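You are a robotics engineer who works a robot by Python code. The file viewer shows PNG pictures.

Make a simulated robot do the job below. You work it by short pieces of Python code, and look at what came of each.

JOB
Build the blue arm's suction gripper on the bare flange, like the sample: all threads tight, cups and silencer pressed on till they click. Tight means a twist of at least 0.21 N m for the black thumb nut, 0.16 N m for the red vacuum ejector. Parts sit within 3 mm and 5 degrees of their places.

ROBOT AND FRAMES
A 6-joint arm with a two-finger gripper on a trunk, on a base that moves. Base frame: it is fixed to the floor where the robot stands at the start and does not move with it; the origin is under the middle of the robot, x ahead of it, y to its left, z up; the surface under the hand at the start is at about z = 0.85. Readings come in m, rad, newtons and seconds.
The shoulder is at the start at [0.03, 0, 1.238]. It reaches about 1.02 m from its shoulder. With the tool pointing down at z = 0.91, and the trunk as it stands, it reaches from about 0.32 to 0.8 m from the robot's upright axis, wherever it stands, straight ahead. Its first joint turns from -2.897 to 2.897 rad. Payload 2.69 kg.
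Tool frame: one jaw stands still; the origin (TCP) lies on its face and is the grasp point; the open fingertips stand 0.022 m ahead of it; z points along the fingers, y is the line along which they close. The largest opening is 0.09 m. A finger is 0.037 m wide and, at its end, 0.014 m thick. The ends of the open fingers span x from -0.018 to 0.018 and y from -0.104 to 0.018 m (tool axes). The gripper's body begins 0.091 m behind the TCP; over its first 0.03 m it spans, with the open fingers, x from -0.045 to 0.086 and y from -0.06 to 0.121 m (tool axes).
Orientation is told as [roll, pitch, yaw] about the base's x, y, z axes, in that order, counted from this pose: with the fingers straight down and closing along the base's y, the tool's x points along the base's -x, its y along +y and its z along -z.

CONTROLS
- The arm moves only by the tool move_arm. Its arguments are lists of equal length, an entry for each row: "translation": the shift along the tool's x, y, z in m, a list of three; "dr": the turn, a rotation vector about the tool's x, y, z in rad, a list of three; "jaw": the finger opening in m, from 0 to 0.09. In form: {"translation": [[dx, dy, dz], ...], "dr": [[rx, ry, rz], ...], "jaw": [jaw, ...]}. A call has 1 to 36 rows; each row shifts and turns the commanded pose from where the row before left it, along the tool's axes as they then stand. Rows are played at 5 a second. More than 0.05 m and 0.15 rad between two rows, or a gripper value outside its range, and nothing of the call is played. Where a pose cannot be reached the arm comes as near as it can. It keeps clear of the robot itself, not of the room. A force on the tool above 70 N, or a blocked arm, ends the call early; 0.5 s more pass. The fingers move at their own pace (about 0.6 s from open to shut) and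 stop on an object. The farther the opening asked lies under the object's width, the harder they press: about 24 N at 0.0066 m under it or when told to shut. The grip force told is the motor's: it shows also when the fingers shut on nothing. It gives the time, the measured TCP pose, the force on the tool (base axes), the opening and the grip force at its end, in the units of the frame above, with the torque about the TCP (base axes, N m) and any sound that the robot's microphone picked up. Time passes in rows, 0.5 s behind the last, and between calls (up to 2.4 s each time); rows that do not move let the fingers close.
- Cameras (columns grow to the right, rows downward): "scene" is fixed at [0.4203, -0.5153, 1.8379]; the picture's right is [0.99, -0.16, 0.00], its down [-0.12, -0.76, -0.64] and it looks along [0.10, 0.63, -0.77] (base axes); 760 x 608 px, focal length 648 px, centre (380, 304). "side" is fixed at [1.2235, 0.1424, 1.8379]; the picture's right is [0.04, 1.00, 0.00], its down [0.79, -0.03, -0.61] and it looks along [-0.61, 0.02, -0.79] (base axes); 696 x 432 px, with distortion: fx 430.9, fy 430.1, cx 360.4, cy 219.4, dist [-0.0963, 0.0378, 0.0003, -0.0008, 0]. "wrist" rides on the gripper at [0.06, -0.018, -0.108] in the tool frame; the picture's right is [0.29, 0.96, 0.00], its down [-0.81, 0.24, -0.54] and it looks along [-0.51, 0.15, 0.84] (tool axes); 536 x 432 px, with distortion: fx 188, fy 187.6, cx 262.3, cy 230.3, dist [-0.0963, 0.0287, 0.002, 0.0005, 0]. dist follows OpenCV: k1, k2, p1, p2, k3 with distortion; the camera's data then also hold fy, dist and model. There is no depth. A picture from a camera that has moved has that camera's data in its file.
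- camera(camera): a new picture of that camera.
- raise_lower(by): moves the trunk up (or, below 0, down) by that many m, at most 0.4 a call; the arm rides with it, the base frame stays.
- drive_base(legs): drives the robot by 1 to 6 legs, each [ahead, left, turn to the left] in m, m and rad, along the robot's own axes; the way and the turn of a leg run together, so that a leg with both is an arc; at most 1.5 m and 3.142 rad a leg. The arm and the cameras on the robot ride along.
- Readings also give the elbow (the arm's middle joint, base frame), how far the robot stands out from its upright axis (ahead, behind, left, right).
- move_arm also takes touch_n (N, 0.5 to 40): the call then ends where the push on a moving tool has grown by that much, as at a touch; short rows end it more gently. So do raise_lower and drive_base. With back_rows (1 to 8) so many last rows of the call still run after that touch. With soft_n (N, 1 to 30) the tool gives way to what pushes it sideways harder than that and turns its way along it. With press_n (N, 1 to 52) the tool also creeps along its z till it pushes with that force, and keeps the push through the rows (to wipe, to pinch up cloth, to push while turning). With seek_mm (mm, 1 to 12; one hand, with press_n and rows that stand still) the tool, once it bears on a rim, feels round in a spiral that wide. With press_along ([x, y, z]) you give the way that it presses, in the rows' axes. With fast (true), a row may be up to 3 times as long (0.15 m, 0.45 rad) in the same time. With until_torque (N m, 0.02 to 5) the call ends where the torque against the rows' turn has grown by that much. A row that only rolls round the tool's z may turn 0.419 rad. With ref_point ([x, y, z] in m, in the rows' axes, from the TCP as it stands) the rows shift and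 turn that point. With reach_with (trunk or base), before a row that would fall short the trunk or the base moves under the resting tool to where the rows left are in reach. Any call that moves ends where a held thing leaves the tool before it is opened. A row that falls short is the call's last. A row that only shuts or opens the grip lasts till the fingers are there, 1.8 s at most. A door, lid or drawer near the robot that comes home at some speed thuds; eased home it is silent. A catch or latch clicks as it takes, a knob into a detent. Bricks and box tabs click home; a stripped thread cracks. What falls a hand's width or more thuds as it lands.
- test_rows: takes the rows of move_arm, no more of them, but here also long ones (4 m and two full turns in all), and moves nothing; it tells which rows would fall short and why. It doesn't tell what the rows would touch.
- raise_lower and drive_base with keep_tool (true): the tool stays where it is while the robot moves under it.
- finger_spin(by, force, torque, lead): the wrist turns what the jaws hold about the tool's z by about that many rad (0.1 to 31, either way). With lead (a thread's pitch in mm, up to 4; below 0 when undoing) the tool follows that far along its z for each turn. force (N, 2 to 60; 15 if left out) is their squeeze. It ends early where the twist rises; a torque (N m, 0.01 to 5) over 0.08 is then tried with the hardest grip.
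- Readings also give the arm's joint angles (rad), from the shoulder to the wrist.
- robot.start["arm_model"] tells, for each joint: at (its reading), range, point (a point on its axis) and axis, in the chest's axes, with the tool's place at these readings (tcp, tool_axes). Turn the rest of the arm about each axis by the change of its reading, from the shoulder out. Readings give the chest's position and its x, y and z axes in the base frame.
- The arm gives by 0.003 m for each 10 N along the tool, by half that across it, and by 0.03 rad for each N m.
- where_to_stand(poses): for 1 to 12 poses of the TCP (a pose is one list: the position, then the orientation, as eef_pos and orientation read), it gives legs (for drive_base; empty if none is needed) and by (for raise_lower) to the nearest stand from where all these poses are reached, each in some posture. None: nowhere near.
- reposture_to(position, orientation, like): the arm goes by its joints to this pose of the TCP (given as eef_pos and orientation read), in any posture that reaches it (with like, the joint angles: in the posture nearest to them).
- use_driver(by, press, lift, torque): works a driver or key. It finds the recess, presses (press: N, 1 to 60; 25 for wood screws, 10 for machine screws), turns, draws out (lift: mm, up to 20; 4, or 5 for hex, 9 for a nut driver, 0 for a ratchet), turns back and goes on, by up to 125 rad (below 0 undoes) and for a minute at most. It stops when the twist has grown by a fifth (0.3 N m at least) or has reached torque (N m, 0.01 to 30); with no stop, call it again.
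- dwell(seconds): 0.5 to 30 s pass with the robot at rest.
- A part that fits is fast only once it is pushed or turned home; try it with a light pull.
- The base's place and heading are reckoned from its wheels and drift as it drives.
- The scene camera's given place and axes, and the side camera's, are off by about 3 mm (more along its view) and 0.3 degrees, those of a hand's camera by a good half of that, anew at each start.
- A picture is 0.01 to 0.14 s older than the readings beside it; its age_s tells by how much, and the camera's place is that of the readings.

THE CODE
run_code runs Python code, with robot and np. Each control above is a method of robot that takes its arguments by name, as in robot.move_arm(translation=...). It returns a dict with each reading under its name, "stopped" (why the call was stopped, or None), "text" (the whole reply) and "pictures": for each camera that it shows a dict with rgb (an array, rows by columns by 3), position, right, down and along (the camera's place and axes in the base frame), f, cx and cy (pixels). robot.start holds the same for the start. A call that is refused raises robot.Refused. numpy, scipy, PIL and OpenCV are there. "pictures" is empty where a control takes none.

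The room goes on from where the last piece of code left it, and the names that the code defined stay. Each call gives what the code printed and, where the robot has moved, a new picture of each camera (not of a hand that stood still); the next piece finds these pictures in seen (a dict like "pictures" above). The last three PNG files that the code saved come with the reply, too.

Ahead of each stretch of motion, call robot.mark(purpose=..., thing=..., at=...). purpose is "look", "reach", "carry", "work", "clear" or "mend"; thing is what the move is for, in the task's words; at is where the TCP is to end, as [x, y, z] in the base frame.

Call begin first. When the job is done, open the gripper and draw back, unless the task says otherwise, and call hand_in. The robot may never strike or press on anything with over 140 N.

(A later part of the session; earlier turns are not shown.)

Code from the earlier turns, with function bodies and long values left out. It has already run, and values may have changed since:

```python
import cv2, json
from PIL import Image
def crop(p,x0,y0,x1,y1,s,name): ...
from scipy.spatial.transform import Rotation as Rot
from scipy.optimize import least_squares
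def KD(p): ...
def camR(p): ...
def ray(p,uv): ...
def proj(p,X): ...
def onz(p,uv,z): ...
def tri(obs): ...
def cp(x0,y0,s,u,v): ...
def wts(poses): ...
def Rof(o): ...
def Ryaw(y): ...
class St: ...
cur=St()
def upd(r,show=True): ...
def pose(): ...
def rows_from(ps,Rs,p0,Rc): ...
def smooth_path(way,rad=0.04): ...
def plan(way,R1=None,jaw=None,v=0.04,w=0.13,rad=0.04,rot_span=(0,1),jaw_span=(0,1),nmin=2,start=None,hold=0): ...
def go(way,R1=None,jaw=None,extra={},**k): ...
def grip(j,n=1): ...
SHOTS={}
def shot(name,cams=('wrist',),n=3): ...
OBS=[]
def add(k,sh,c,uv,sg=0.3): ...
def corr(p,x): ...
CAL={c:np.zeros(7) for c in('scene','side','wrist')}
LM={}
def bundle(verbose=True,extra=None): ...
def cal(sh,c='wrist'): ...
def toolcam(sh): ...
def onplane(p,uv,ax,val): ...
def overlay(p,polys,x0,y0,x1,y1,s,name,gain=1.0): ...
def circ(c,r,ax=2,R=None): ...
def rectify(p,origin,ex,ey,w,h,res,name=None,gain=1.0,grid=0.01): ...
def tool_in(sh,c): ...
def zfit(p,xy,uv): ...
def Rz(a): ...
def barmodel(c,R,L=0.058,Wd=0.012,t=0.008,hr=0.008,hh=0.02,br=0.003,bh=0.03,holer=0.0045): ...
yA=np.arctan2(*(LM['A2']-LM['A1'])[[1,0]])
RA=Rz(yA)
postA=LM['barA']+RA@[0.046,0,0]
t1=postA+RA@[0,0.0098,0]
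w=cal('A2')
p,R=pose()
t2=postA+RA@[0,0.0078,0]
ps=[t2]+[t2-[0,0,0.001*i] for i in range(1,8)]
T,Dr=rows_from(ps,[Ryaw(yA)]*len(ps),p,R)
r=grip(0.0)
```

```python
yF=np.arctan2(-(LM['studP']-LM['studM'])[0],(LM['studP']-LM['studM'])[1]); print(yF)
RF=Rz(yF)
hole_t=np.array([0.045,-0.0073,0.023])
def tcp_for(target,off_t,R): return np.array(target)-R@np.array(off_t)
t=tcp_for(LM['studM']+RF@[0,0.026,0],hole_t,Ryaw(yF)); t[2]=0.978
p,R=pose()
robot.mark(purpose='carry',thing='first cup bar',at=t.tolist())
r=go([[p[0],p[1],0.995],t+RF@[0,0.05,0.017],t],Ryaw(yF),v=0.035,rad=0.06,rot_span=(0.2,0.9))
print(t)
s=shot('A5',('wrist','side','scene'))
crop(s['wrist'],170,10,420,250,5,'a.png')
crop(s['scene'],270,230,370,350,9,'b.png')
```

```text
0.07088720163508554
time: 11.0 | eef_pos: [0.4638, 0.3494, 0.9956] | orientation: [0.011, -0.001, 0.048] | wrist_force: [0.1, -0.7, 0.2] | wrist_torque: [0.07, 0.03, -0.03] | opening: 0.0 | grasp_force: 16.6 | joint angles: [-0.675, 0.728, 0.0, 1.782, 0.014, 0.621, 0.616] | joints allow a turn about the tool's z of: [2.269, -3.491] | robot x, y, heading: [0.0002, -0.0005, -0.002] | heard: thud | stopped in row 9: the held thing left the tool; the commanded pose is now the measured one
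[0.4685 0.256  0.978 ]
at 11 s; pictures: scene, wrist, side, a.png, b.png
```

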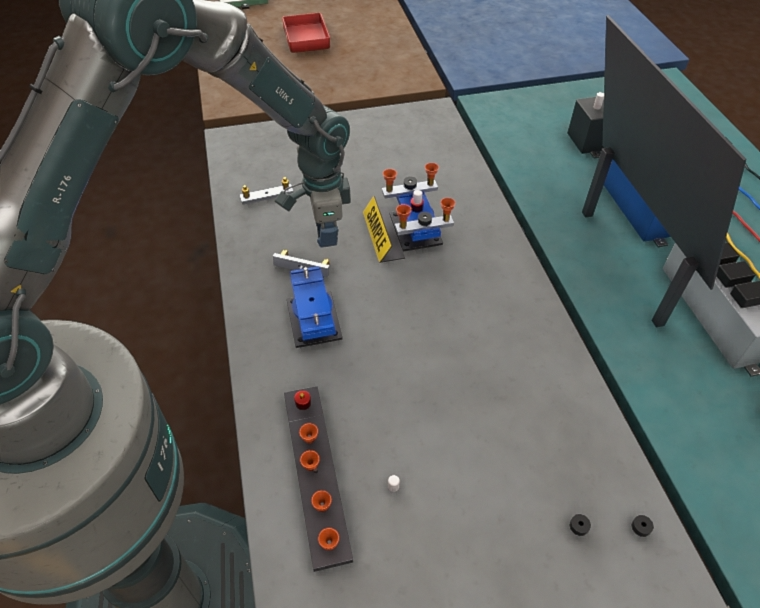

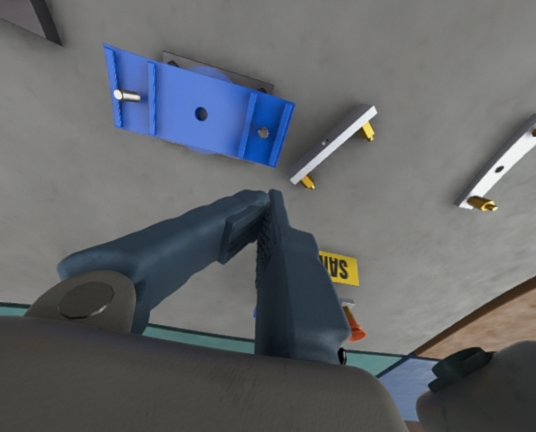

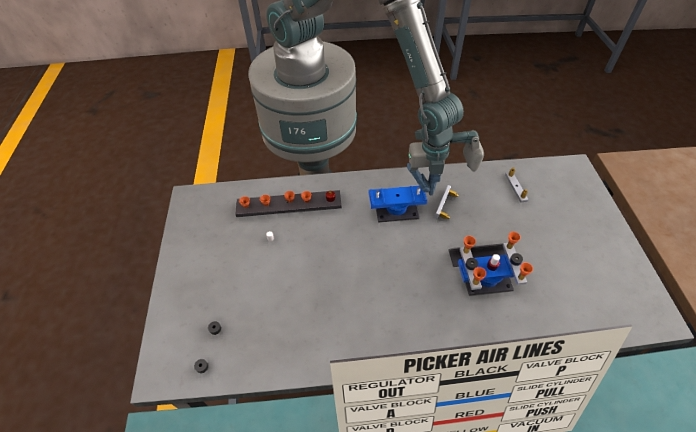

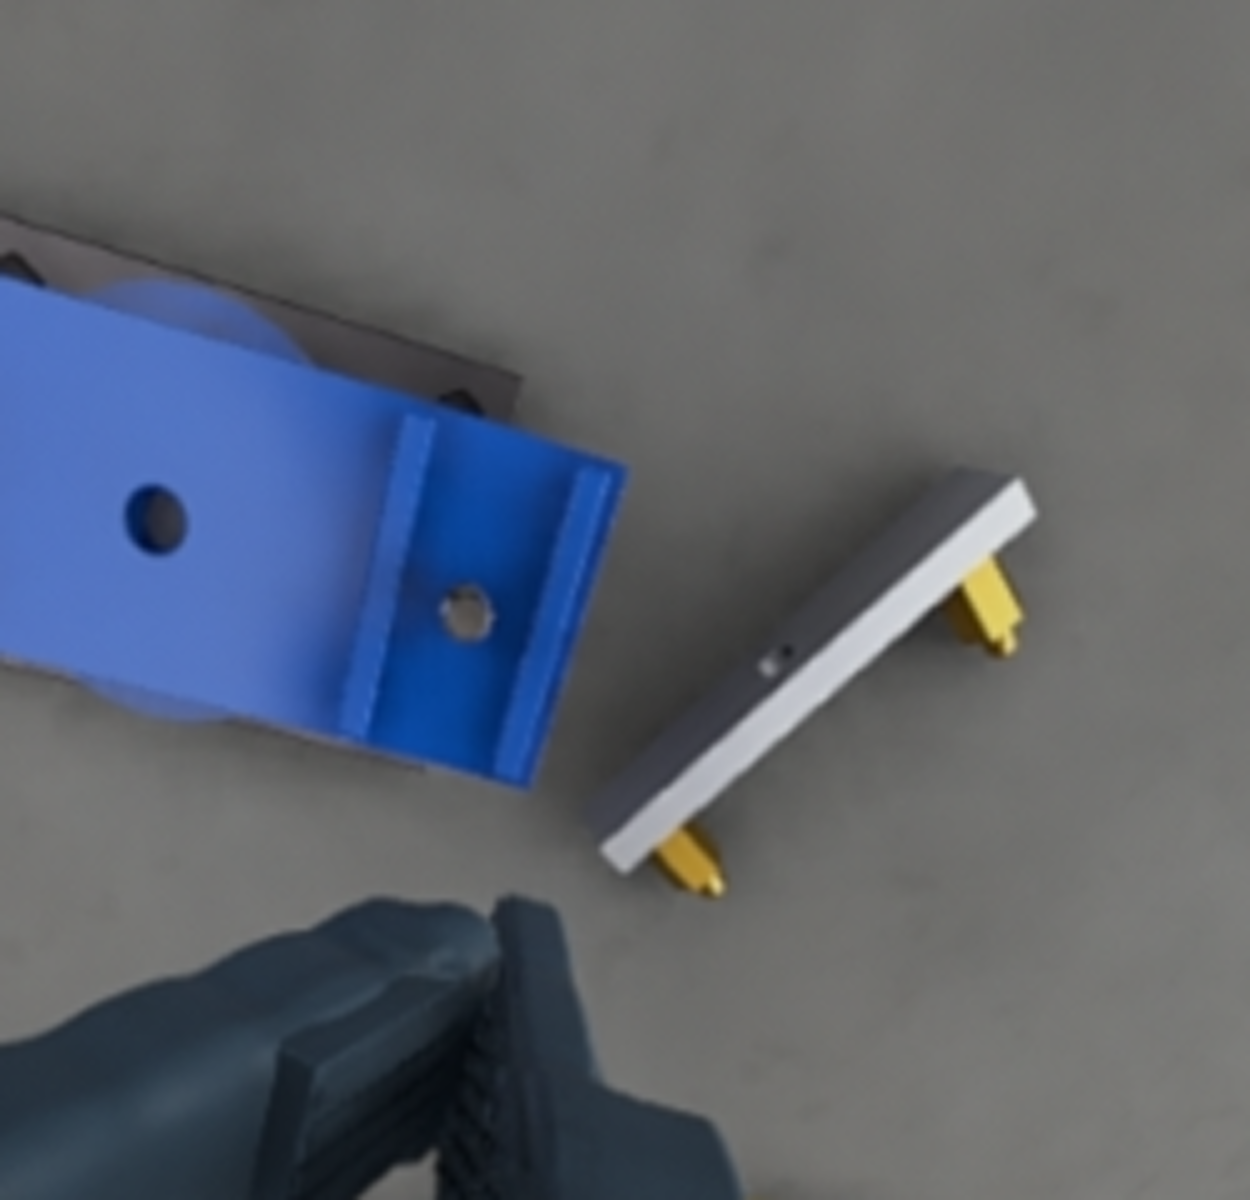

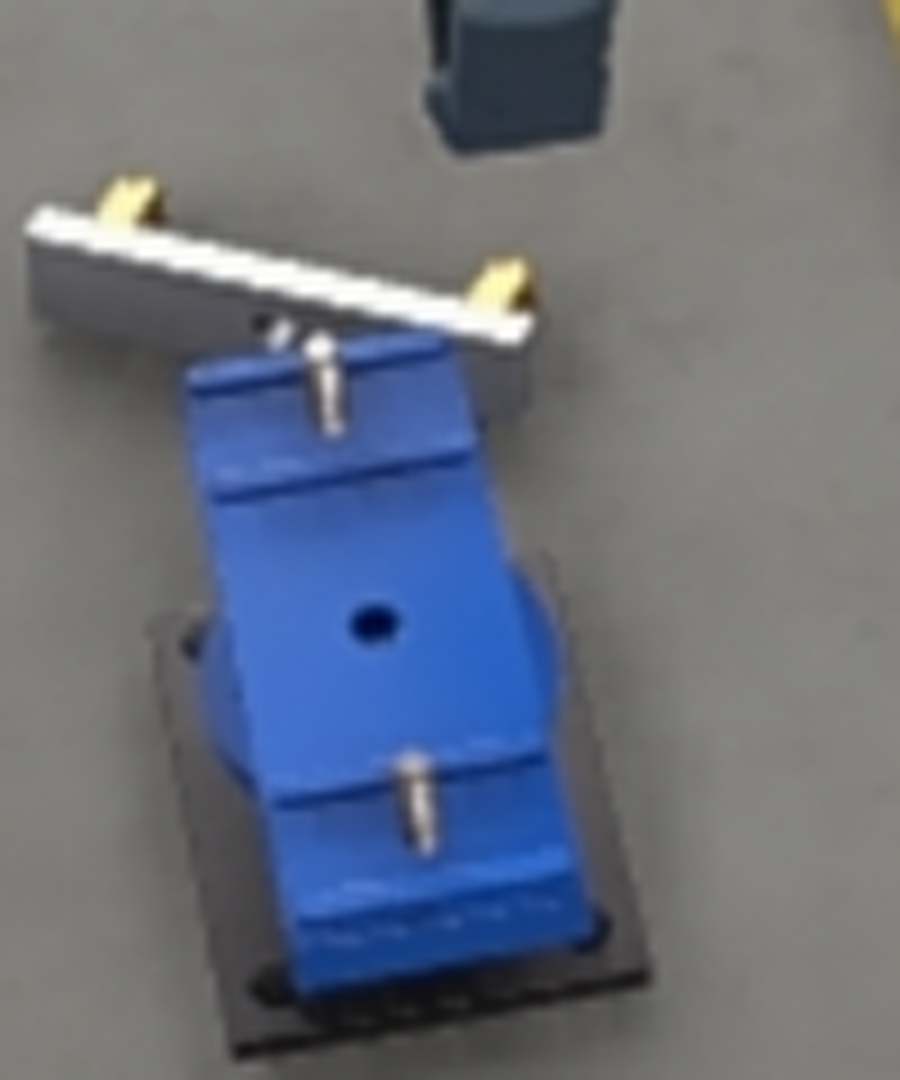

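```python
cur.jaw=0.0
s=SHOTS['A5']
crop(s['side'],395,140,475,230,13,'a.png')
ims=[]
for k in('start','hovA','A3','A5'):
    im=SHOTS[k]['wrist']['rgb']
    x0,y0={'start':(55,140),'hovA':(150,160),'A3':(170,165),'A5':(205,178)}[k]
    im=cv2.resize(im[y0:y0+90,x0:x0+90],None,fx=7,fy=7,interpolation=cv2.INTER_CUBIC)
    ims.append(np.clip((im.astype(float)-15)*2.2,0,255).astype(np.uint8))
Image.fromarray(np.vstack([np.hstack(ims[:2]),np.hstack(ims[2:])])).save('b.png')
im=cv2.resize(s['scene']['rgb'][200:260,300:360],None,fx=15,fy=15,interpolation=cv2.INTER_CUBIC)
Image.fromarray(np.clip((im.astype(float)-10)*1.9,0,255).astype(np.uint8)).save('c.png')
```

```text
at 11 s; pictures: a.png, b.png, c.png
```

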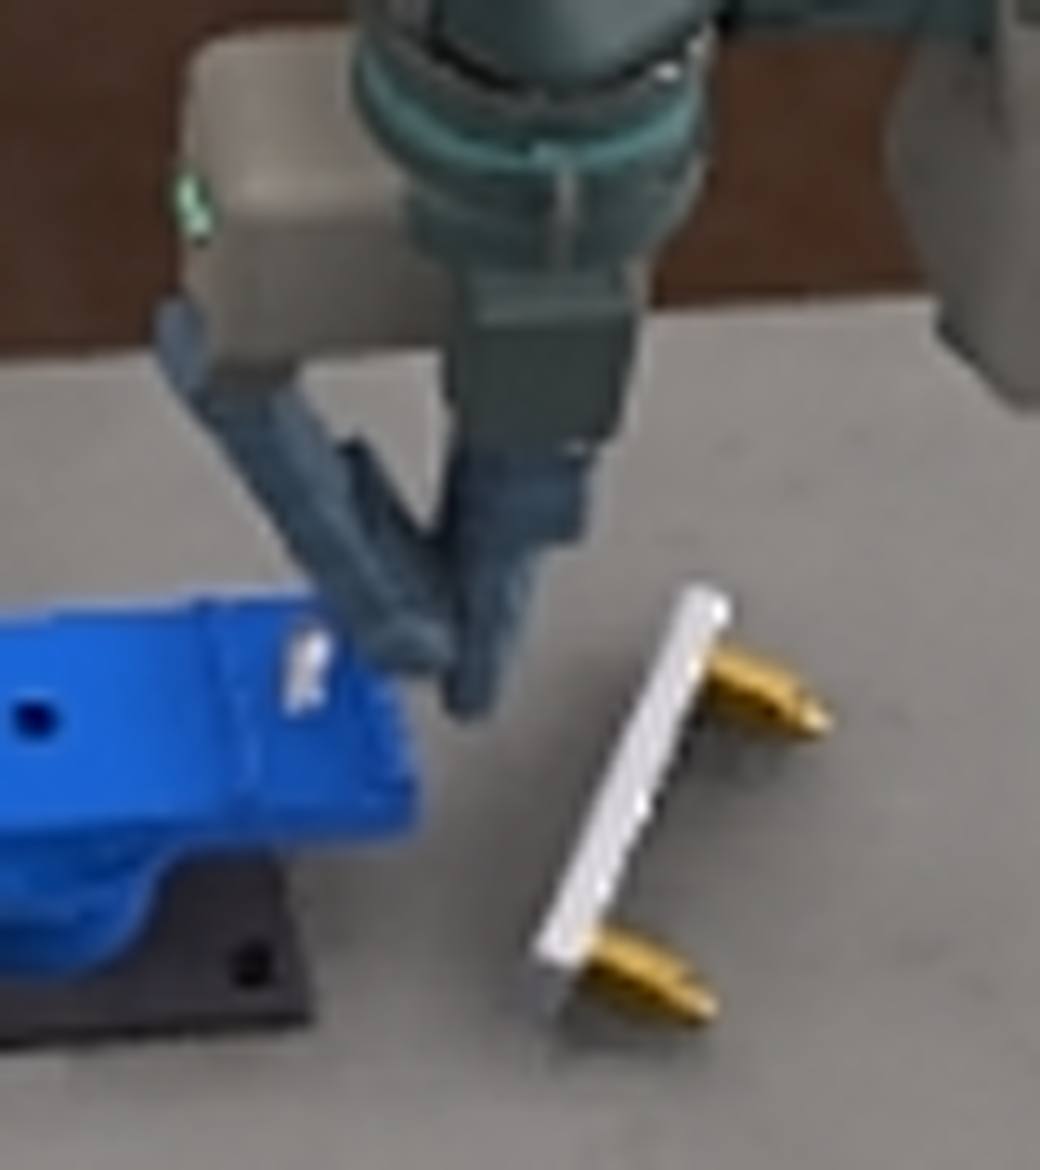

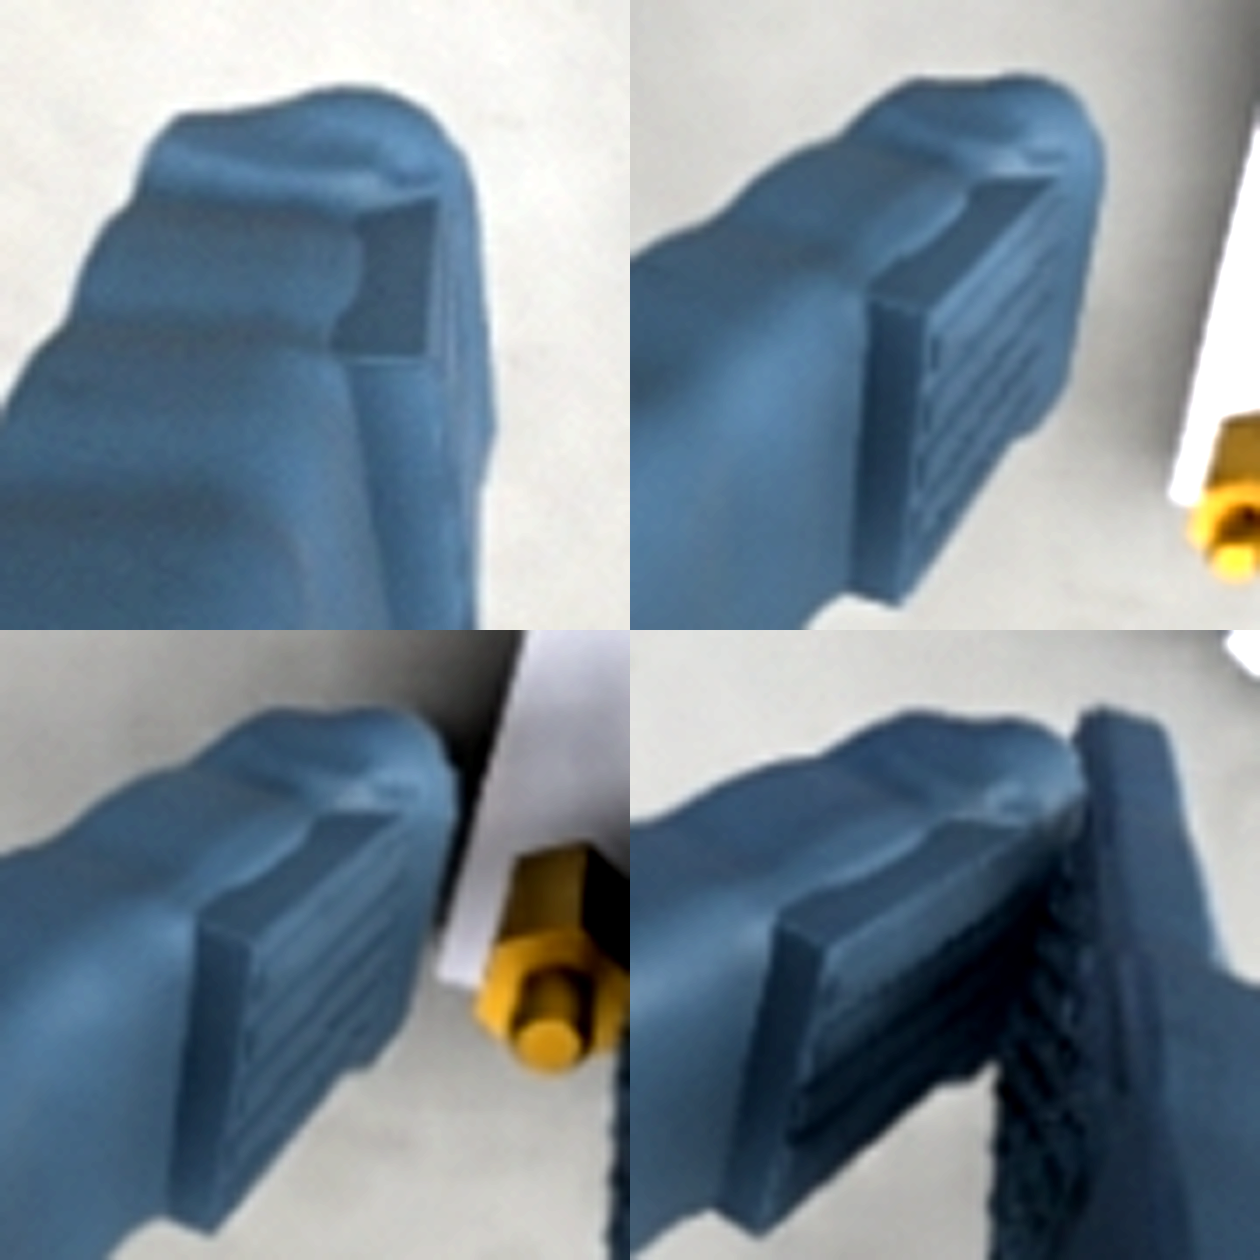

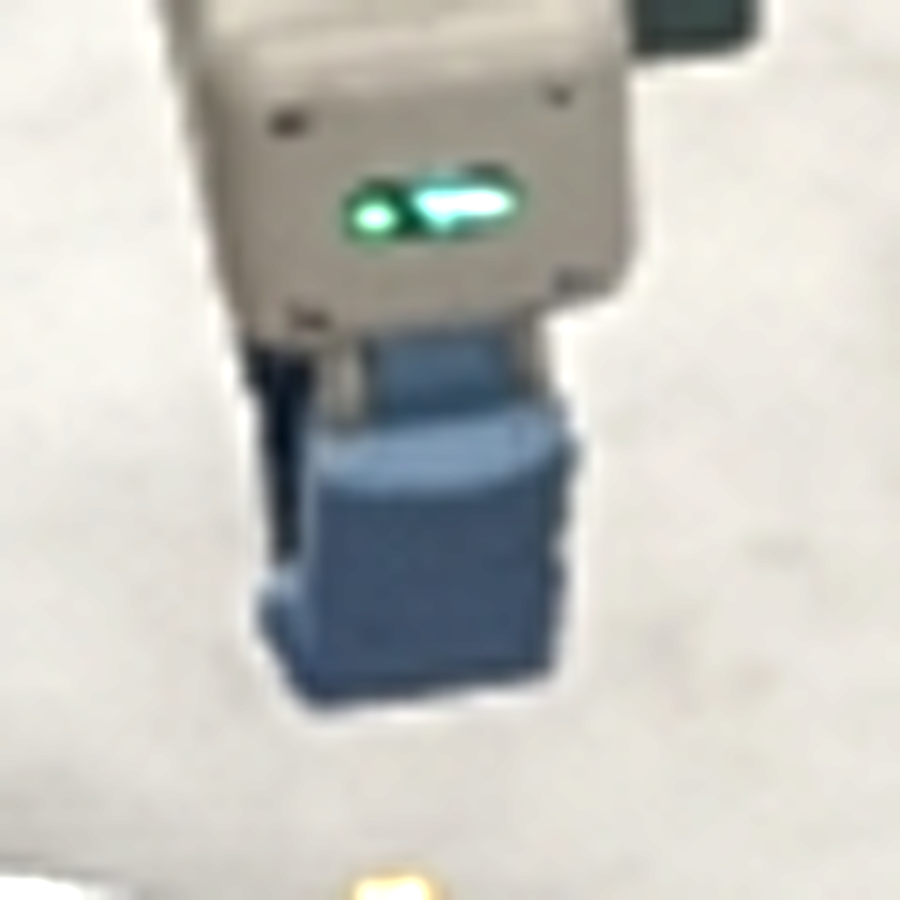

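```python
add('hole','A5','wrist',cp(170,10,5,157,519),.2); add('studP','A5','wrist',cp(170,10,5,467,613),.3)
add('fc1','A5','wrist',cp(170,10,5,630,467),.5); add('fc2','A5','wrist',cp(170,10,5,531,790),.5); add('fb2','A5','wrist',cp(170,10,5,523,377),.5)
crop(s['wrist'],90,30,220,150,9,'c.png')
crop(s['wrist'],440,100,536,230,8,'b.png')
```

```text
at 11 s; pictures: c.png, b.png
```

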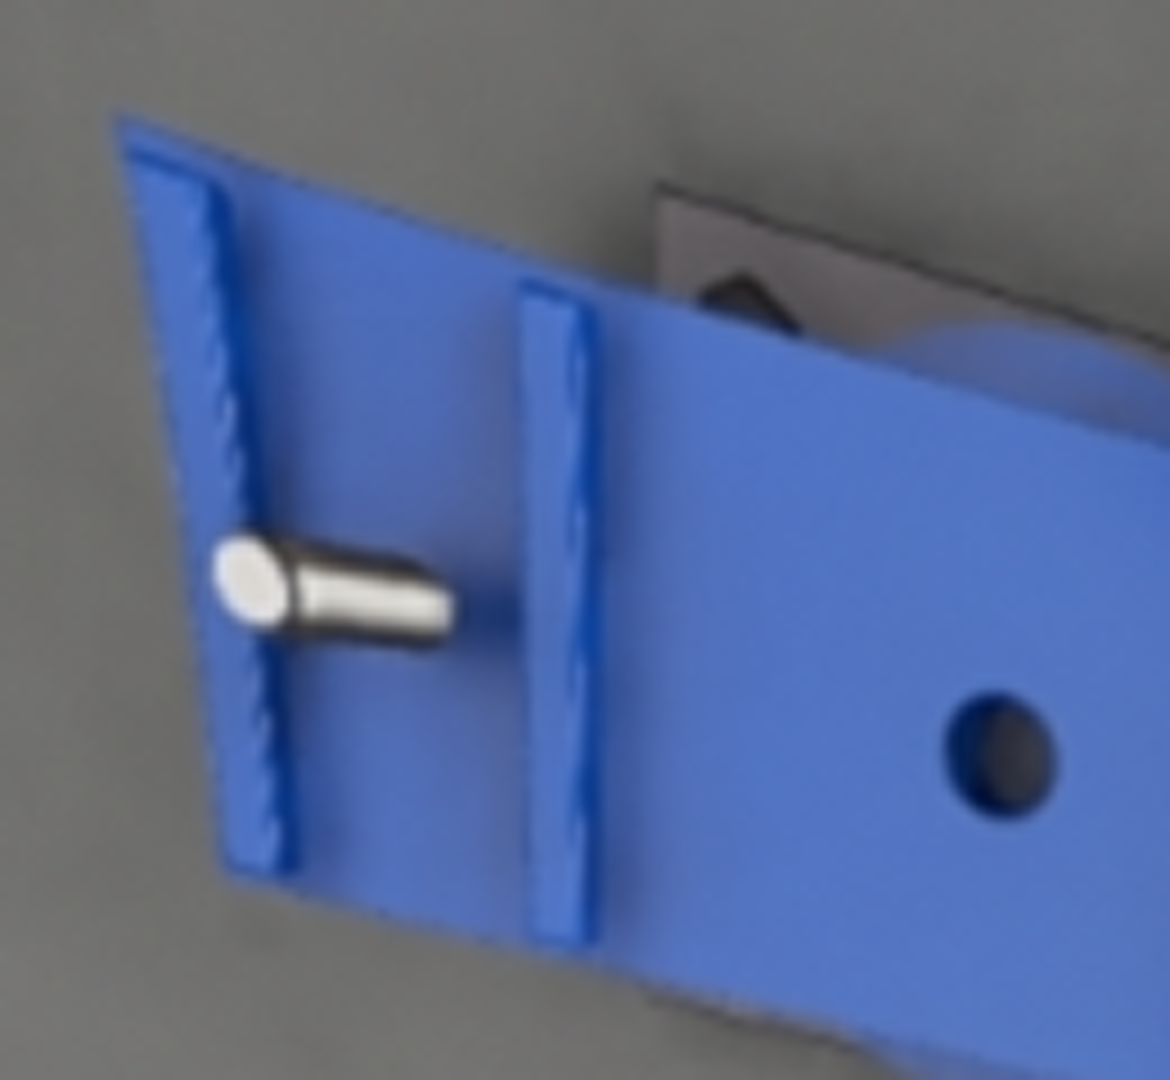

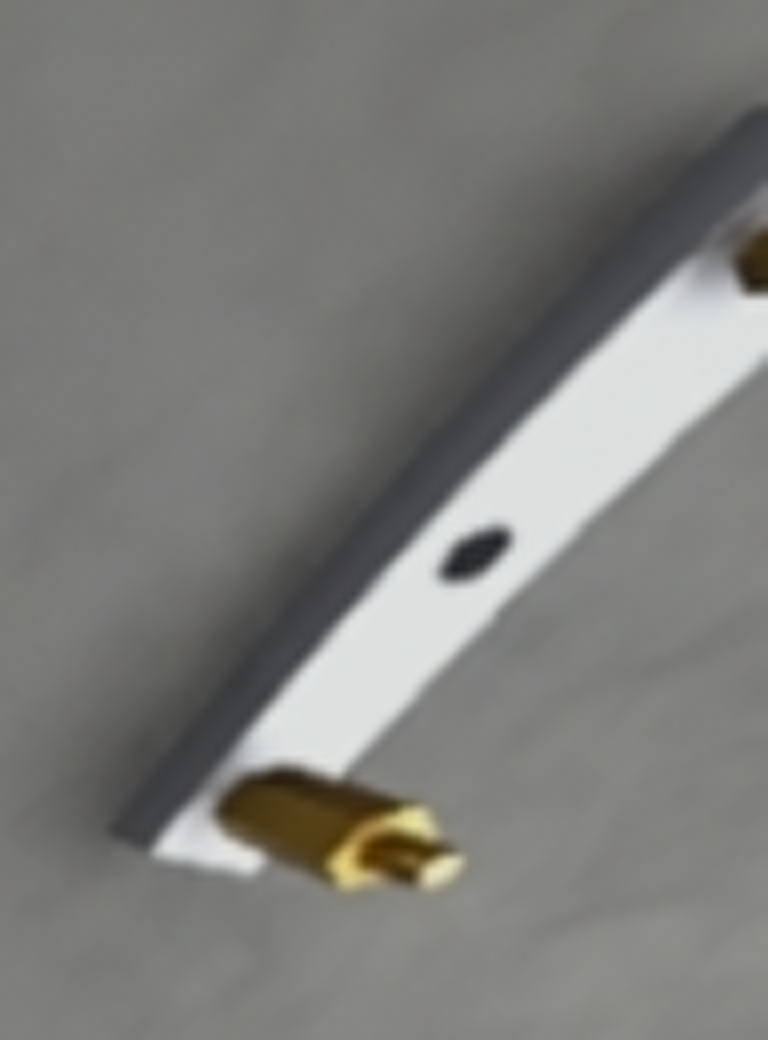

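```python
add('studM','A5','wrist',cp(90,30,9,253,581),.3); add('barB','A5','wrist',cp(440,100,8,476,553),.3); add('B2','A5','wrist',cp(440,100,8,440,870),.4); add('Bd','A5','wrist',cp(440,100,8,150,852),.5)
add('fc3','A5','wrist',cp(90,30,9,110,110),.6); add('fc3','start','wrist',cp(200,90,6,82,66),.6); add('fc3','start','side',cp(360,160,8,68,238),.7)
add('fc4','A5','wrist',cp(90,30,9,222,880),.6); add('fc4','start','wrist',cp(200,90,6,66,265),.6)
def shotcorr(p,sh,x):
    q=dict(p); Q=Rot.from_rotvec(x[3:6]).as_matrix(); e=sh['eef']
    q['position']=e+Q@(np.array(p['position'])-e)+x[:3]
    for k in('right','down','along'): q[k]=Q@np.array(p[k])
    return q
SX={}
def bundle(verbose=True,extra=None):
    names=sorted({o[0] for o in OBS}); shots=sorted({o[1] for o in OBS if o[2]=='wrist'})
    for k in names:
        if k not in LM: LM[k]=tri([(SHOTS[o[1]][o[2]],o[3]) for o in OBS if o[0]==k])[0]
    cams=['scene','side','wrist']
    x0=np.r_[np.concatenate([CAL[c] for c in cams]),np.zeros(6*len(shots)),np.concatenate([LM[k] for k in names])]
    grp={}
    for i,o in enumerate(OBS): grp.setdefault((o[1] if o[2]=='wrist' else 'start',o[2]),[]).append(o)
    def unpack(x):
        return {c:x[7*i:7*i+7] for i,c in enumerate(cams)},{s:x[21+6*i:27+6*i] for i,s in enumerate(shots)},dict(zip(names,x[21+6*len(shots):].reshape(-1,3)))
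    def res(x,rep=False):
        C,Sx,L=unpack(x); out=[]
        for (sh,c),os in grp.items():
            p=corr(SHOTS[sh][c],C[c])
            if c=='wrist': p=shotcorr(p,SHOTS[sh],Sx[sh])
            e=proj(p,[L[o[0]] for o in os])-np.array([o[3] for o in os])
            if rep:
                for o,ee in zip(os,e):
                    if np.abs(ee).max()>2*o[4]: print('  big',o[0],sh,c,ee)
            out.append((e/np.array([o[4] for o in os])[:,None]).ravel())
        for c in cams:
            k=0.6 if c=='wrist' else 1
            out.append(C[c][:6]/(k*np.array([.002,.002,.004,.0035,.0035,.0035]))); out.append([(C[c][6]+.25)/.25])
        for s_ in shots: out.append(Sx[s_]/np.array([.0004]*3+[.002]*3))
        if extra: out.append(extra(L))
        return np.concatenate(out)
    sol=least_squares(res,x0,x_scale='jac',loss='soft_l1',f_scale=2)
    C,Sx,L=unpack(sol.x); CAL.update(C); LM.update(L); SX.update(Sx); res(sol.x,True)
    cov=np.linalg.inv(sol.jac.T@sol.jac); sd=unpack(np.sqrt(np.diag(cov)))
    print('cost',sol.cost,len(sol.fun)-len(x0))
    for c in cams: print(c,C[c],sd[0][c])
    for k in shots: print(k,Sx[k])
    if verbose:
        for k in (names if verbose is True else verbose): print(k,L[k],sd[2][k])
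def ex(L): return np.array([(L['barA'][2]-0.8603)/.0007,(L['barB'][2]-L['barA'][2])/.0002,(L['studM'][2]-L['studP'][2])/.0001,(L['nut1'][2]-L['nut2'][2])/.0002]+list(((L['studM']+L['studP'])/2-L['hole'])[:2]/.0001)+[(L[k][2]-L['hole'][2])/.0002 for k in('fc1','fc2','fc3','fc4')]+[(L[k][2]-L['barA'][2])/.0002 for k in('Aa','Ab','Ac','Ad','Ba','Bb','Bd')])
bundle(extra=ex)
def cal(sh,c='wrist'):
    p=corr((SHOTS[sh] if isinstance(sh,str) else sh)[c],CAL[c])
    if c=='wrist' and isinstance(sh,str) and sh in SX: p=shotcorr(p,SHOTS[sh],SX[sh])
    return p
ZT=LM['barA'][2]-0.008
def fitpose(obs,c0,Rinit,prior=None):
    def f(x):
        R=Rot.from_rotvec(x[3:]).as_matrix()@Rinit
        r=np.concatenate([(proj(p,R@np.array(m)+x[:3])[0]-uv) for p,m,uv in obs])
        if prior is not None: r=np.r_[r,(x-np.r_[c0,0,0,0])/prior*0.4]
        return r
    sol=least_squares(f,np.r_[c0,0,0,0],x_scale=[.001]*3+[.01]*3)
    return sol.x[:3],Rot.from_rotvec(sol.x[3:]).as_matrix()@Rinit,sol.fun.round(1)
w=cal('A5');sd_=cal('A5','side');sc=cal('A5','scene'); Lb=.0585
Ri=Rz(-0.4)@Rot.from_euler('x',-1.8).as_matrix()
obs=[(w,[-Lb,-.012,-.008],cp(170,10,5,1020,476)),(w,[-Lb,-.012,0],cp(170,10,5,1038,513)),(w,[Lb,-.012,0],cp(170,10,5,623,877)),(w,[Lb,-.012,-.008],cp(170,10,5,598,852)),
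(w,[-.046,0,.03],cp(170,10,5,1008,650)),(w,[.046,0,.03],cp(170,10,5,716,890)),(w,[0,0,-.008],cp(170,10,5,777,660)),(w,[-Lb,.012,-.008],cp(170,10,5,952,468)),
(sd_,[-.046,0,.03],cp(395,140,13,828,722)),(sd_,[.046,0,.03],cp(395,140,13,714,1010)),(sd_,[-Lb,-.012,-.004],cp(395,140,13,713,589)),(sd_,[Lb,-.012,-.004],cp(395,140,13,554,961)),
(sc,[-Lb,-.012,-.004],cp(270,230,9,34,218)),(sc,[Lb,-.012,-.004],cp(270,230,9,529,333)),(sc,[0,0,-.008],cp(270,230,9,272,330))]
cA,RAf,e=fitpose(obs,[0.415,0.41,0.865],Ri); print(cA,Rot.from_matrix(RAf).as_euler('xyz'),e)
overlay(w,barmodel(cA,RAf,L=Lb,hh=.021),280,90,390,200,9,'a.png')
yF=np.arctan2(-(LM['studP']-LM['studM'])[0],(LM['studP']-LM['studM'])[1]); RF=Rz(yF); print(yF,np.linalg.norm(LM['studP']-LM['studM']))
def flmodel(c=None,R=None,rh=0.004,sr=0.004):
    c=LM['hole'] if c is None else c; R=RF if R is None else R
    hs=LM['studM'][2]-LM['hole'][2]
    def rect(x,y0,y1,z): return np.array([[x,y0,z],[x,y1,z],[-x,y1,z],[-x,y0,z],[x,y0,z]])
    ps=[rect(.03,-.08,.08,0),circ([0,0,0],.0055)]
    for sy in(-.058,.058):
        ps+=[circ([0,sy,0],sr),circ([0,sy,hs],sr),rect(.028,sy+.013,sy+.018,rh),rect(.028,sy-.018,sy-.013,rh)]
    return [(p_@R.T+c,(0,255,0)) for p_ in ps]
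overlay(w,flmodel(),90,30,310,180,6,'b.png')
```

```text
cost 23.940654395458957 142
scene [ 0.0003 -0.0001 -0.0028  0.0011 -0.0013  0.0015 -0.2484] [0.0017 0.0016 0.0025 0.0014 0.0015 0.0019 0.247 ]
side [-0.0003  0.0003  0.0037  0.0012  0.0003 -0.0006 -0.2656] [0.0017 0.0017 0.0022 0.0017 0.0016 0.0017 0.245 ]
wrist [ 0.      0.0004 -0.001   0.0014  0.0027 -0.0005 -0.1887] [0.0011 0.0011 0.0011 0.0018 0.0016 0.0016 0.2133]
A2 [-0.0002 -0.0002  0.0002 -0.0002  0.0003  0.    ]
A5 [ 0.0001  0.0005 -0.0002 -0.0002 -0.0004  0.0005]
hovA [-0.0002  0.0001  0.      0.0002  0.0005 -0.0009]
start [ 0.0002 -0.0002  0.0001 -0.0009 -0.0021 -0.0011]
A1 [0.3721 0.4931 0.8901] [0.0014 0.0012 0.001 ]
A2 [0.464  0.491  0.8901] [0.0014 0.0012 0.0011]
Aa [0.3583 0.4815 0.8602] [0.0014 0.0013 0.0007]
Ab [0.3591 0.5056 0.8602] [0.0014 0.0013 0.0007]
Ac [0.4774 0.5029 0.8602] [0.0015 0.0013 0.0007]
Ad [0.4765 0.479  0.8602] [0.0015 0.0013 0.0007]
B1 [0.3051 0.6501 0.8911] [0.0016 0.0022 0.0019]
B2 [0.3955 0.6643 0.8911] [0.0014 0.0017 0.0011]
Ba [0.2936 0.6357 0.8602] [0.0015 0.0014 0.0007]
Bb [0.2899 0.6596 0.8602] [0.0015 0.0015 0.0007]
Bd [0.4111 0.6549 0.8602] [0.0015 0.0015 0.0007]
barA [0.4179 0.4921 0.8602] [0.0014 0.0012 0.0007]
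barB [0.3504 0.6573 0.8602] [0.0015 0.0014 0.0007]
cup1 [0.3898 0.0144 0.888 ] [0.0015 0.0014 0.0014]
cup2 [ 0.3873 -0.0352  0.8885] [0.0015 0.0014 0.0014]
cup3 [ 0.3988 -0.1054  0.8884] [0.0016 0.0015 0.0014]
cup4 [ 0.403  -0.1652  0.8881] [0.0017 0.0017 0.0022]
ejtip [0.3853 0.0839 0.8924] [0.0015 0.0014 0.0015]
fb2 [0.3734 0.3329 0.8572] [0.0014 0.0013 0.0011]
fbase1 [0.4705 0.22   0.8568] [0.0016 0.0017 0.002 ]
fc1 [0.3866 0.3546 0.9119] [0.0014 0.0012 0.0008]
fc2 [0.446  0.3589 0.9119] [0.0014 0.0012 0.0009]
fc3 [0.3978 0.1953 0.9119] [0.0014 0.0013 0.0009]
fc4 [0.4578 0.1997 0.9119] [0.0014 0.0014 0.0009]
hole [0.4217 0.2771 0.9119] [0.0013 0.0012 0.0008]
nut1 [ 0.7852 -0.1964  0.8668] [0.0017 0.0016 0.0015]
nut2 [ 0.8793 -0.213   0.8668] [0.0018 0.0016 0.0015]
scup1 [0.6166 0.5502 0.9665] [0.0015 0.0017 0.0015]
scup2 [0.7088 0.5561 0.9674] [0.0016 0.0019 0.0018]
scup3 [0.6251 0.4336 0.9684] [0.0015 0.0017 0.0017]
scup4 [0.7168 0.4399 0.9678] [0.0016 0.0017 0.0017]
sil [ 0.5149 -0.0841  0.8719] [0.0016 0.0015 0.0015]
snutM [0.6706 0.4368 0.9376] [0.0016 0.0018 0.0018]
snutP [0.6622 0.5525 0.9377] [0.0015 0.0017 0.0016]
ssil [0.6668 0.4948 0.9536] [0.0016 0.0018 0.0018]
studM [0.4261 0.2193 0.9356] [0.0013 0.0012 0.001 ]
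studP [0.4174 0.3348 0.9356] [0.0013 0.0012 0.001 ]
tray1 [0.4128 0.1161 0.8614] [0.0015 0.0014 0.0016]
tray2 [0.3537 0.1118 0.8629] [0.0015 0.0014 0.0016]
tray3 [ 0.4346 -0.1924  0.863 ] [0.0016 0.0016 0.0015]
tray4 [ 0.3758 -0.1969  0.8633] [0.0017 0.0017 0.0024]
[0.4112 0.4179 0.8641] [-1.7071  0.0196 -0.4418] [-0.6  1.  -1.1 -0.2 -0.  -1.3  1.  -0.3  0.3 -1.1 -0.1 -0.  -0.3  1.2  1.4  0.6 -1.3 -0.6 -1.  -0.3 -0.7  0.   0.2 -0.3  0.7 -0.2 -0.6 -0.7  0.3
 -0.8]
0.075031242102131 0.11587809133419567
at 11 s; pictures: a.png, b.png
```

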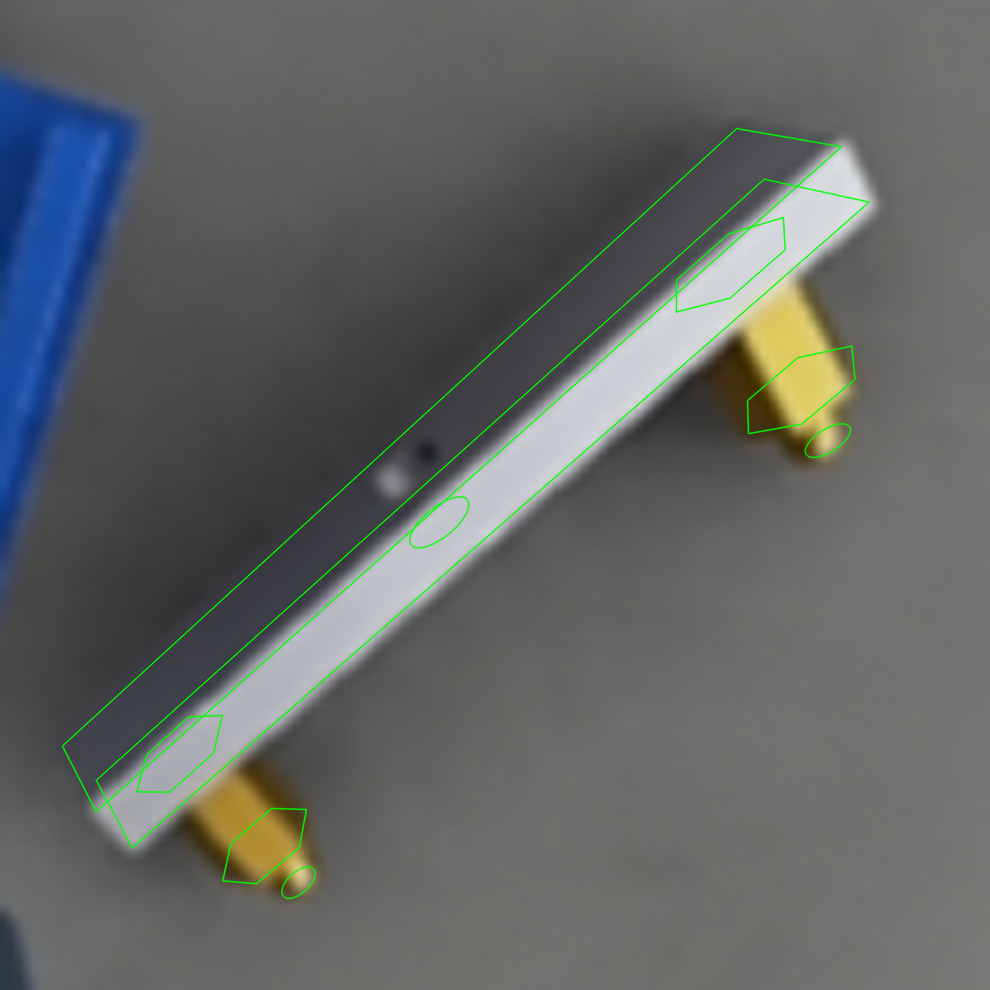

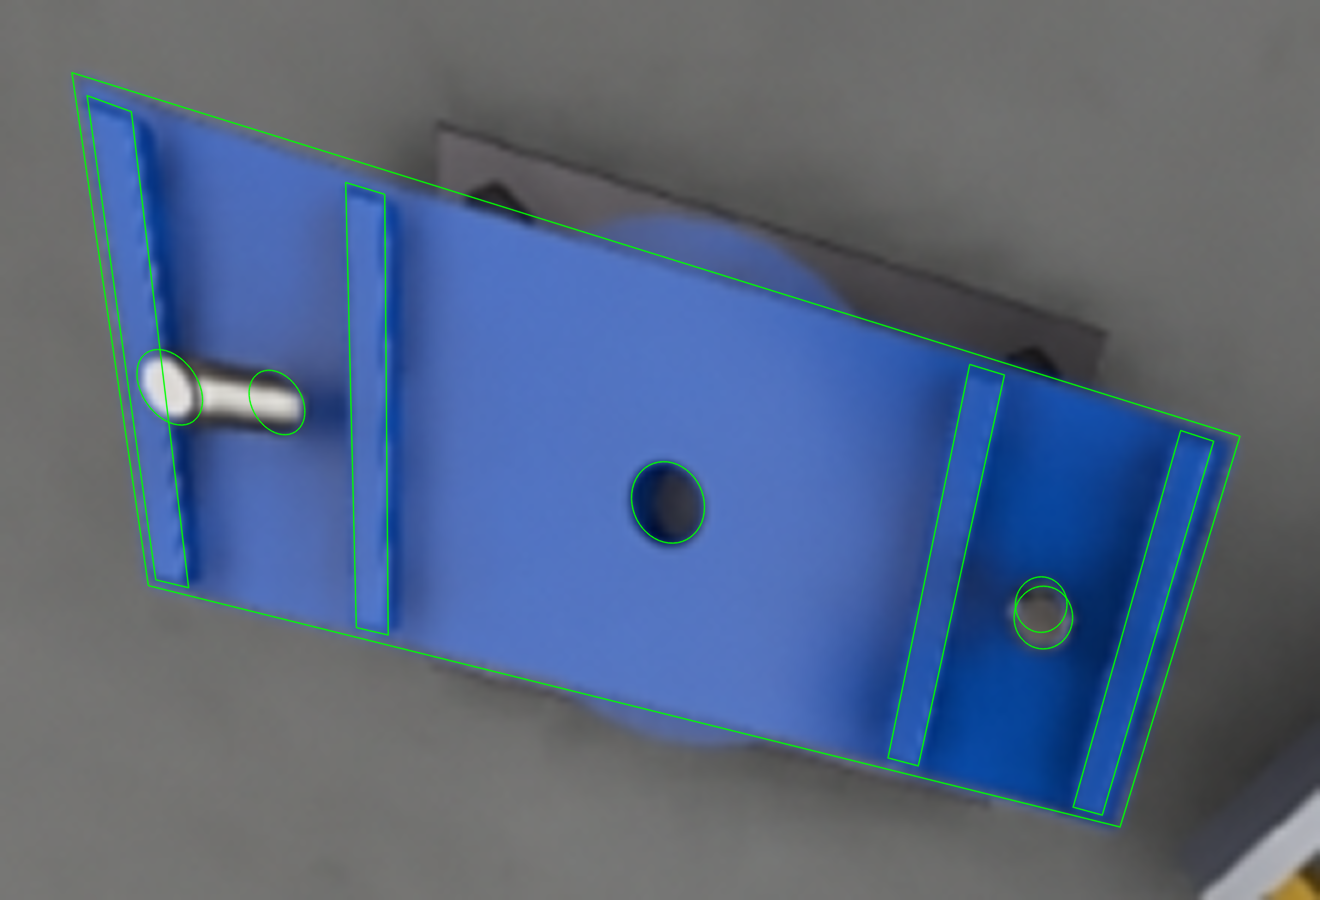

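```python
yf=-0.442; Rg=Rof([-0.17,0,yf])
c0=np.array([cA[0],cA[1],ZT+0.0118])
tg=tcp_for(c0,[0,-0.003,0.013],Rg)
hov=tg-Rg[:,2]*0.03
print(tg,hov)
robot.mark(purpose='mend',thing='fallen cup bar',at=hov.tolist())
r=go([tg-Rg[:,2]*0.11,hov],Rg,0.02,v=0.03,rad=0.05,rot_span=(0,0.8),jaw_span=(0,0.6),hold=1)
s=shot('F1')
overlay(cal('F1'),barmodel(c0,Rz(yf)@Rot.from_euler('x',-np.pi/2-0.17).as_matrix(),L=Lb,hh=.021),160,100,380,300,5,'a.png')
```

```text
[0.4134 0.4225 0.8763] [0.4156 0.4271 0.9058]
time: 13.0 | eef_pos: [0.4161, 0.4278, 0.9052] | orientation: [-0.171, -0.002, -0.442] | wrist_force: [-0.8, 0.0, 0.5] | wrist_torque: [-0.02, 0.03, 0.0] | opening: 0.0203 | grasp_force: 0.0 | joint angles: [-0.857, 0.997, 0.0, 1.527, -0.07, 0.778, 1.353] | joints allow a turn about the tool's z of: [1.571, -4.363] | robot x, y, heading: [0.0002, -0.0005, -0.002]
at 13 s; pictures: scene, wrist, side, a.png
```

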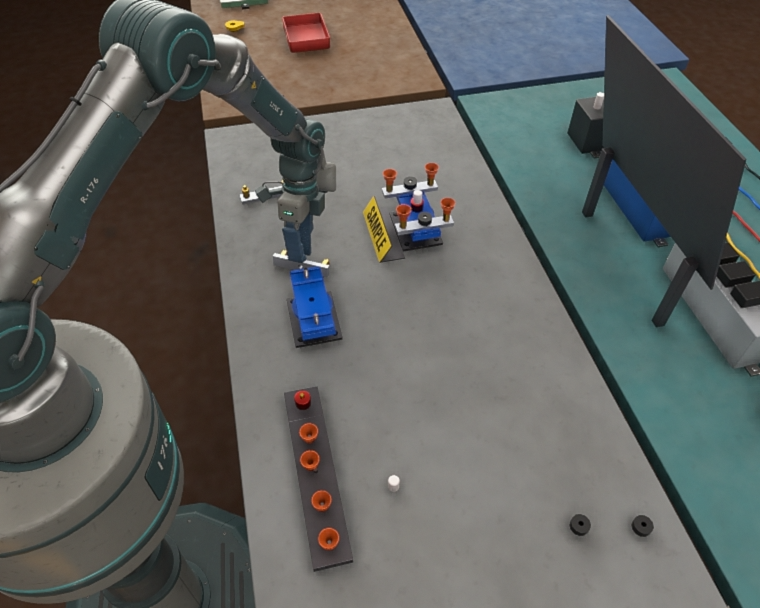

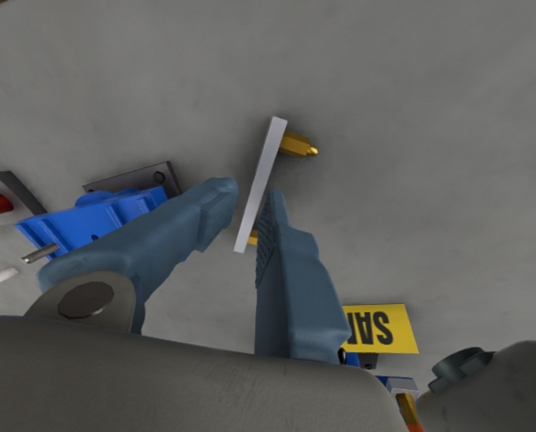

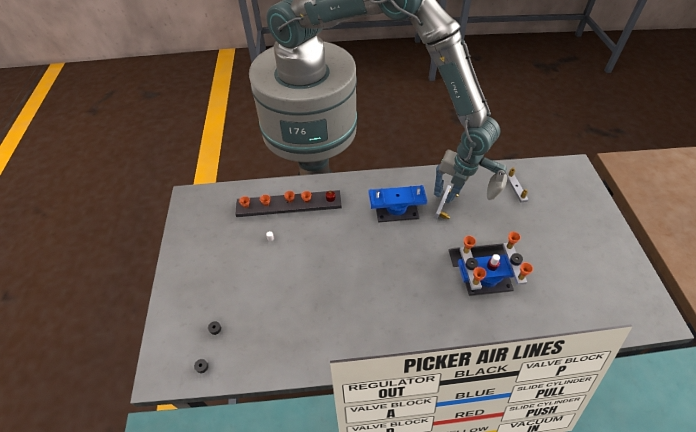

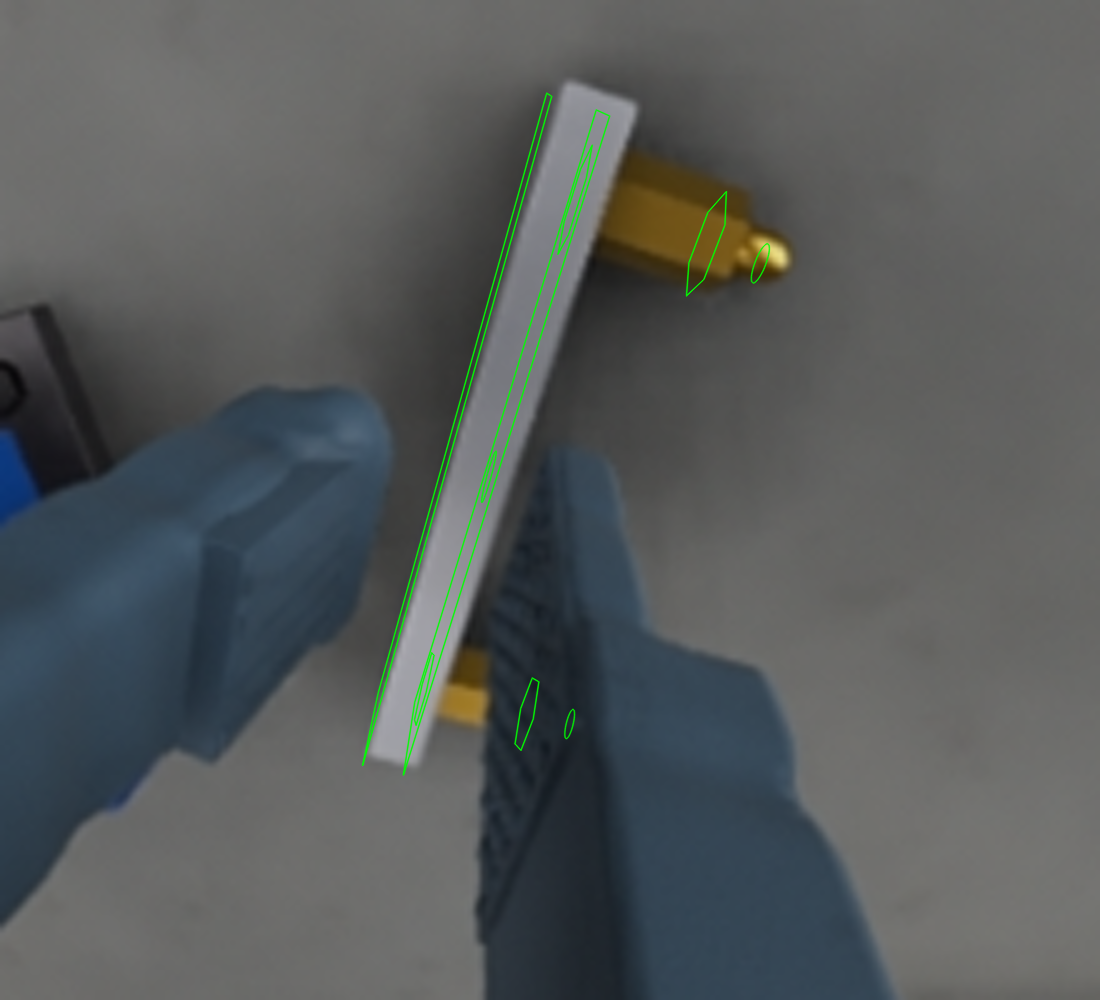

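```python
w=cal('F1')
obs=[(w,[-Lb,-.012,-.008],cp(160,100,5,567,81)),(w,[-Lb,-.012,0],cp(160,100,5,636,104)),(w,[Lb,-.012,0],cp(160,100,5,416,768)),(w,[Lb,-.012,-.008],cp(160,100,5,370,756)),(w,[-.046,0,.03],cp(160,100,5,782,257))]
def mk(x): return np.array([x[0],x[1],ZT+0.012*np.cos(x[3])]),Rz(x[2])@Rot.from_euler('x',-np.pi/2-x[3]).as_matrix()
def f(x):
    c,R=mk(x); return np.r_[np.concatenate([proj(p,R@np.array(m)+c)[0]-uv for p,m,uv in obs]),(x[3]-0.22)/0.1]
sol=least_squares(f,[c0[0],c0[1],yf,0.2]); print(sol.x,sol.fun.round(1))
c1,R1=mk(sol.x); yf=sol.x[2]; Rg=Rof([-sol.x[3],0,yf])
tg=tcp_for(c1,[0,-0.0008,0.0135],Rg)
up=tcp_for(c1,[0,-0.003,0.038],Rg)
print(tg,up,[ (tg+Rg@np.array(q))[2]-ZT for q in([0,0,.022],[0,.009,.022])])
```

```text
[ 0.41    0.4208 -0.4484  0.1461] [ 1.2  0.2 -1.  -0.3 -0.6  0.1  0.4  0.4 -0.1 -0.3 -0.7]
[0.4112 0.4233 0.8773] [0.4137 0.4285 0.9012] [np.float64(0.003346216278995451), np.float64(0.0020357744594190486)]
at 13 s; pictures: none, as the robot has not moved
```

```python
Rg=Rof([-0.16,0,yf]); tg=tcp_for(c1,[0,-0.0006,0.0135],Rg); up=tcp_for(c1,[0,-0.0028,0.030],Rg)
robot.mark(purpose='mend',thing='fallen cup bar',at=tg.tolist())
r=go([up,tg],Rg,0.02,v=0.008,rad=0.01,extra=dict(touch_n=4))
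print(tg)
if r['stopped'] is None:
    r=grip(0.0)
s=shot('F2')
_=rectify(toolcam('F2'),[0.08,-0.05,0.0015],[0,1,0],[-1,0,0],0.1,0.15,0.000125,'a.png',1.2)
```

```text
time: 14.9 | eef_pos: [0.4101, 0.4228, 0.8774] | orientation: [-0.158, 0.004, -0.451] | wrist_force: [-0.5, 0.7, -0.8] | wrist_torque: [-0.01, 0.02, 0.01] | opening: 0.0203 | grasp_force: 0.1 | joint angles: [-0.855, 1.037, 0.0, 1.545, -0.059, 0.712, 1.353] | joints allow a turn about the tool's z of: [1.571, -4.363] | robot x, y, heading: [0.0002, -0.0005, -0.002]
[0.4112 0.4233 0.8773]
time: 15.5 | eef_pos: [0.4101, 0.4231, 0.8777] | orientation: [-0.158, 0.004, -0.451] | wrist_force: [0.7, -0.5, -0.2] | mean force: [0.04, 0.05, 0.53] | wrist_torque: [0.01, 0.0, 0.01] | opening: 0.0091 | grasp_force: 24.1 | joint angles: [-0.855, 1.037, 0.0, 1.545, -0.059, 0.714, 1.353] | joints allow a turn about the tool's z of: [1.571, -4.363] | robot x, y, heading: [0.0002, -0.0005, -0.002]
at 16 s; pictures: scene, wrist, side, a.png
```

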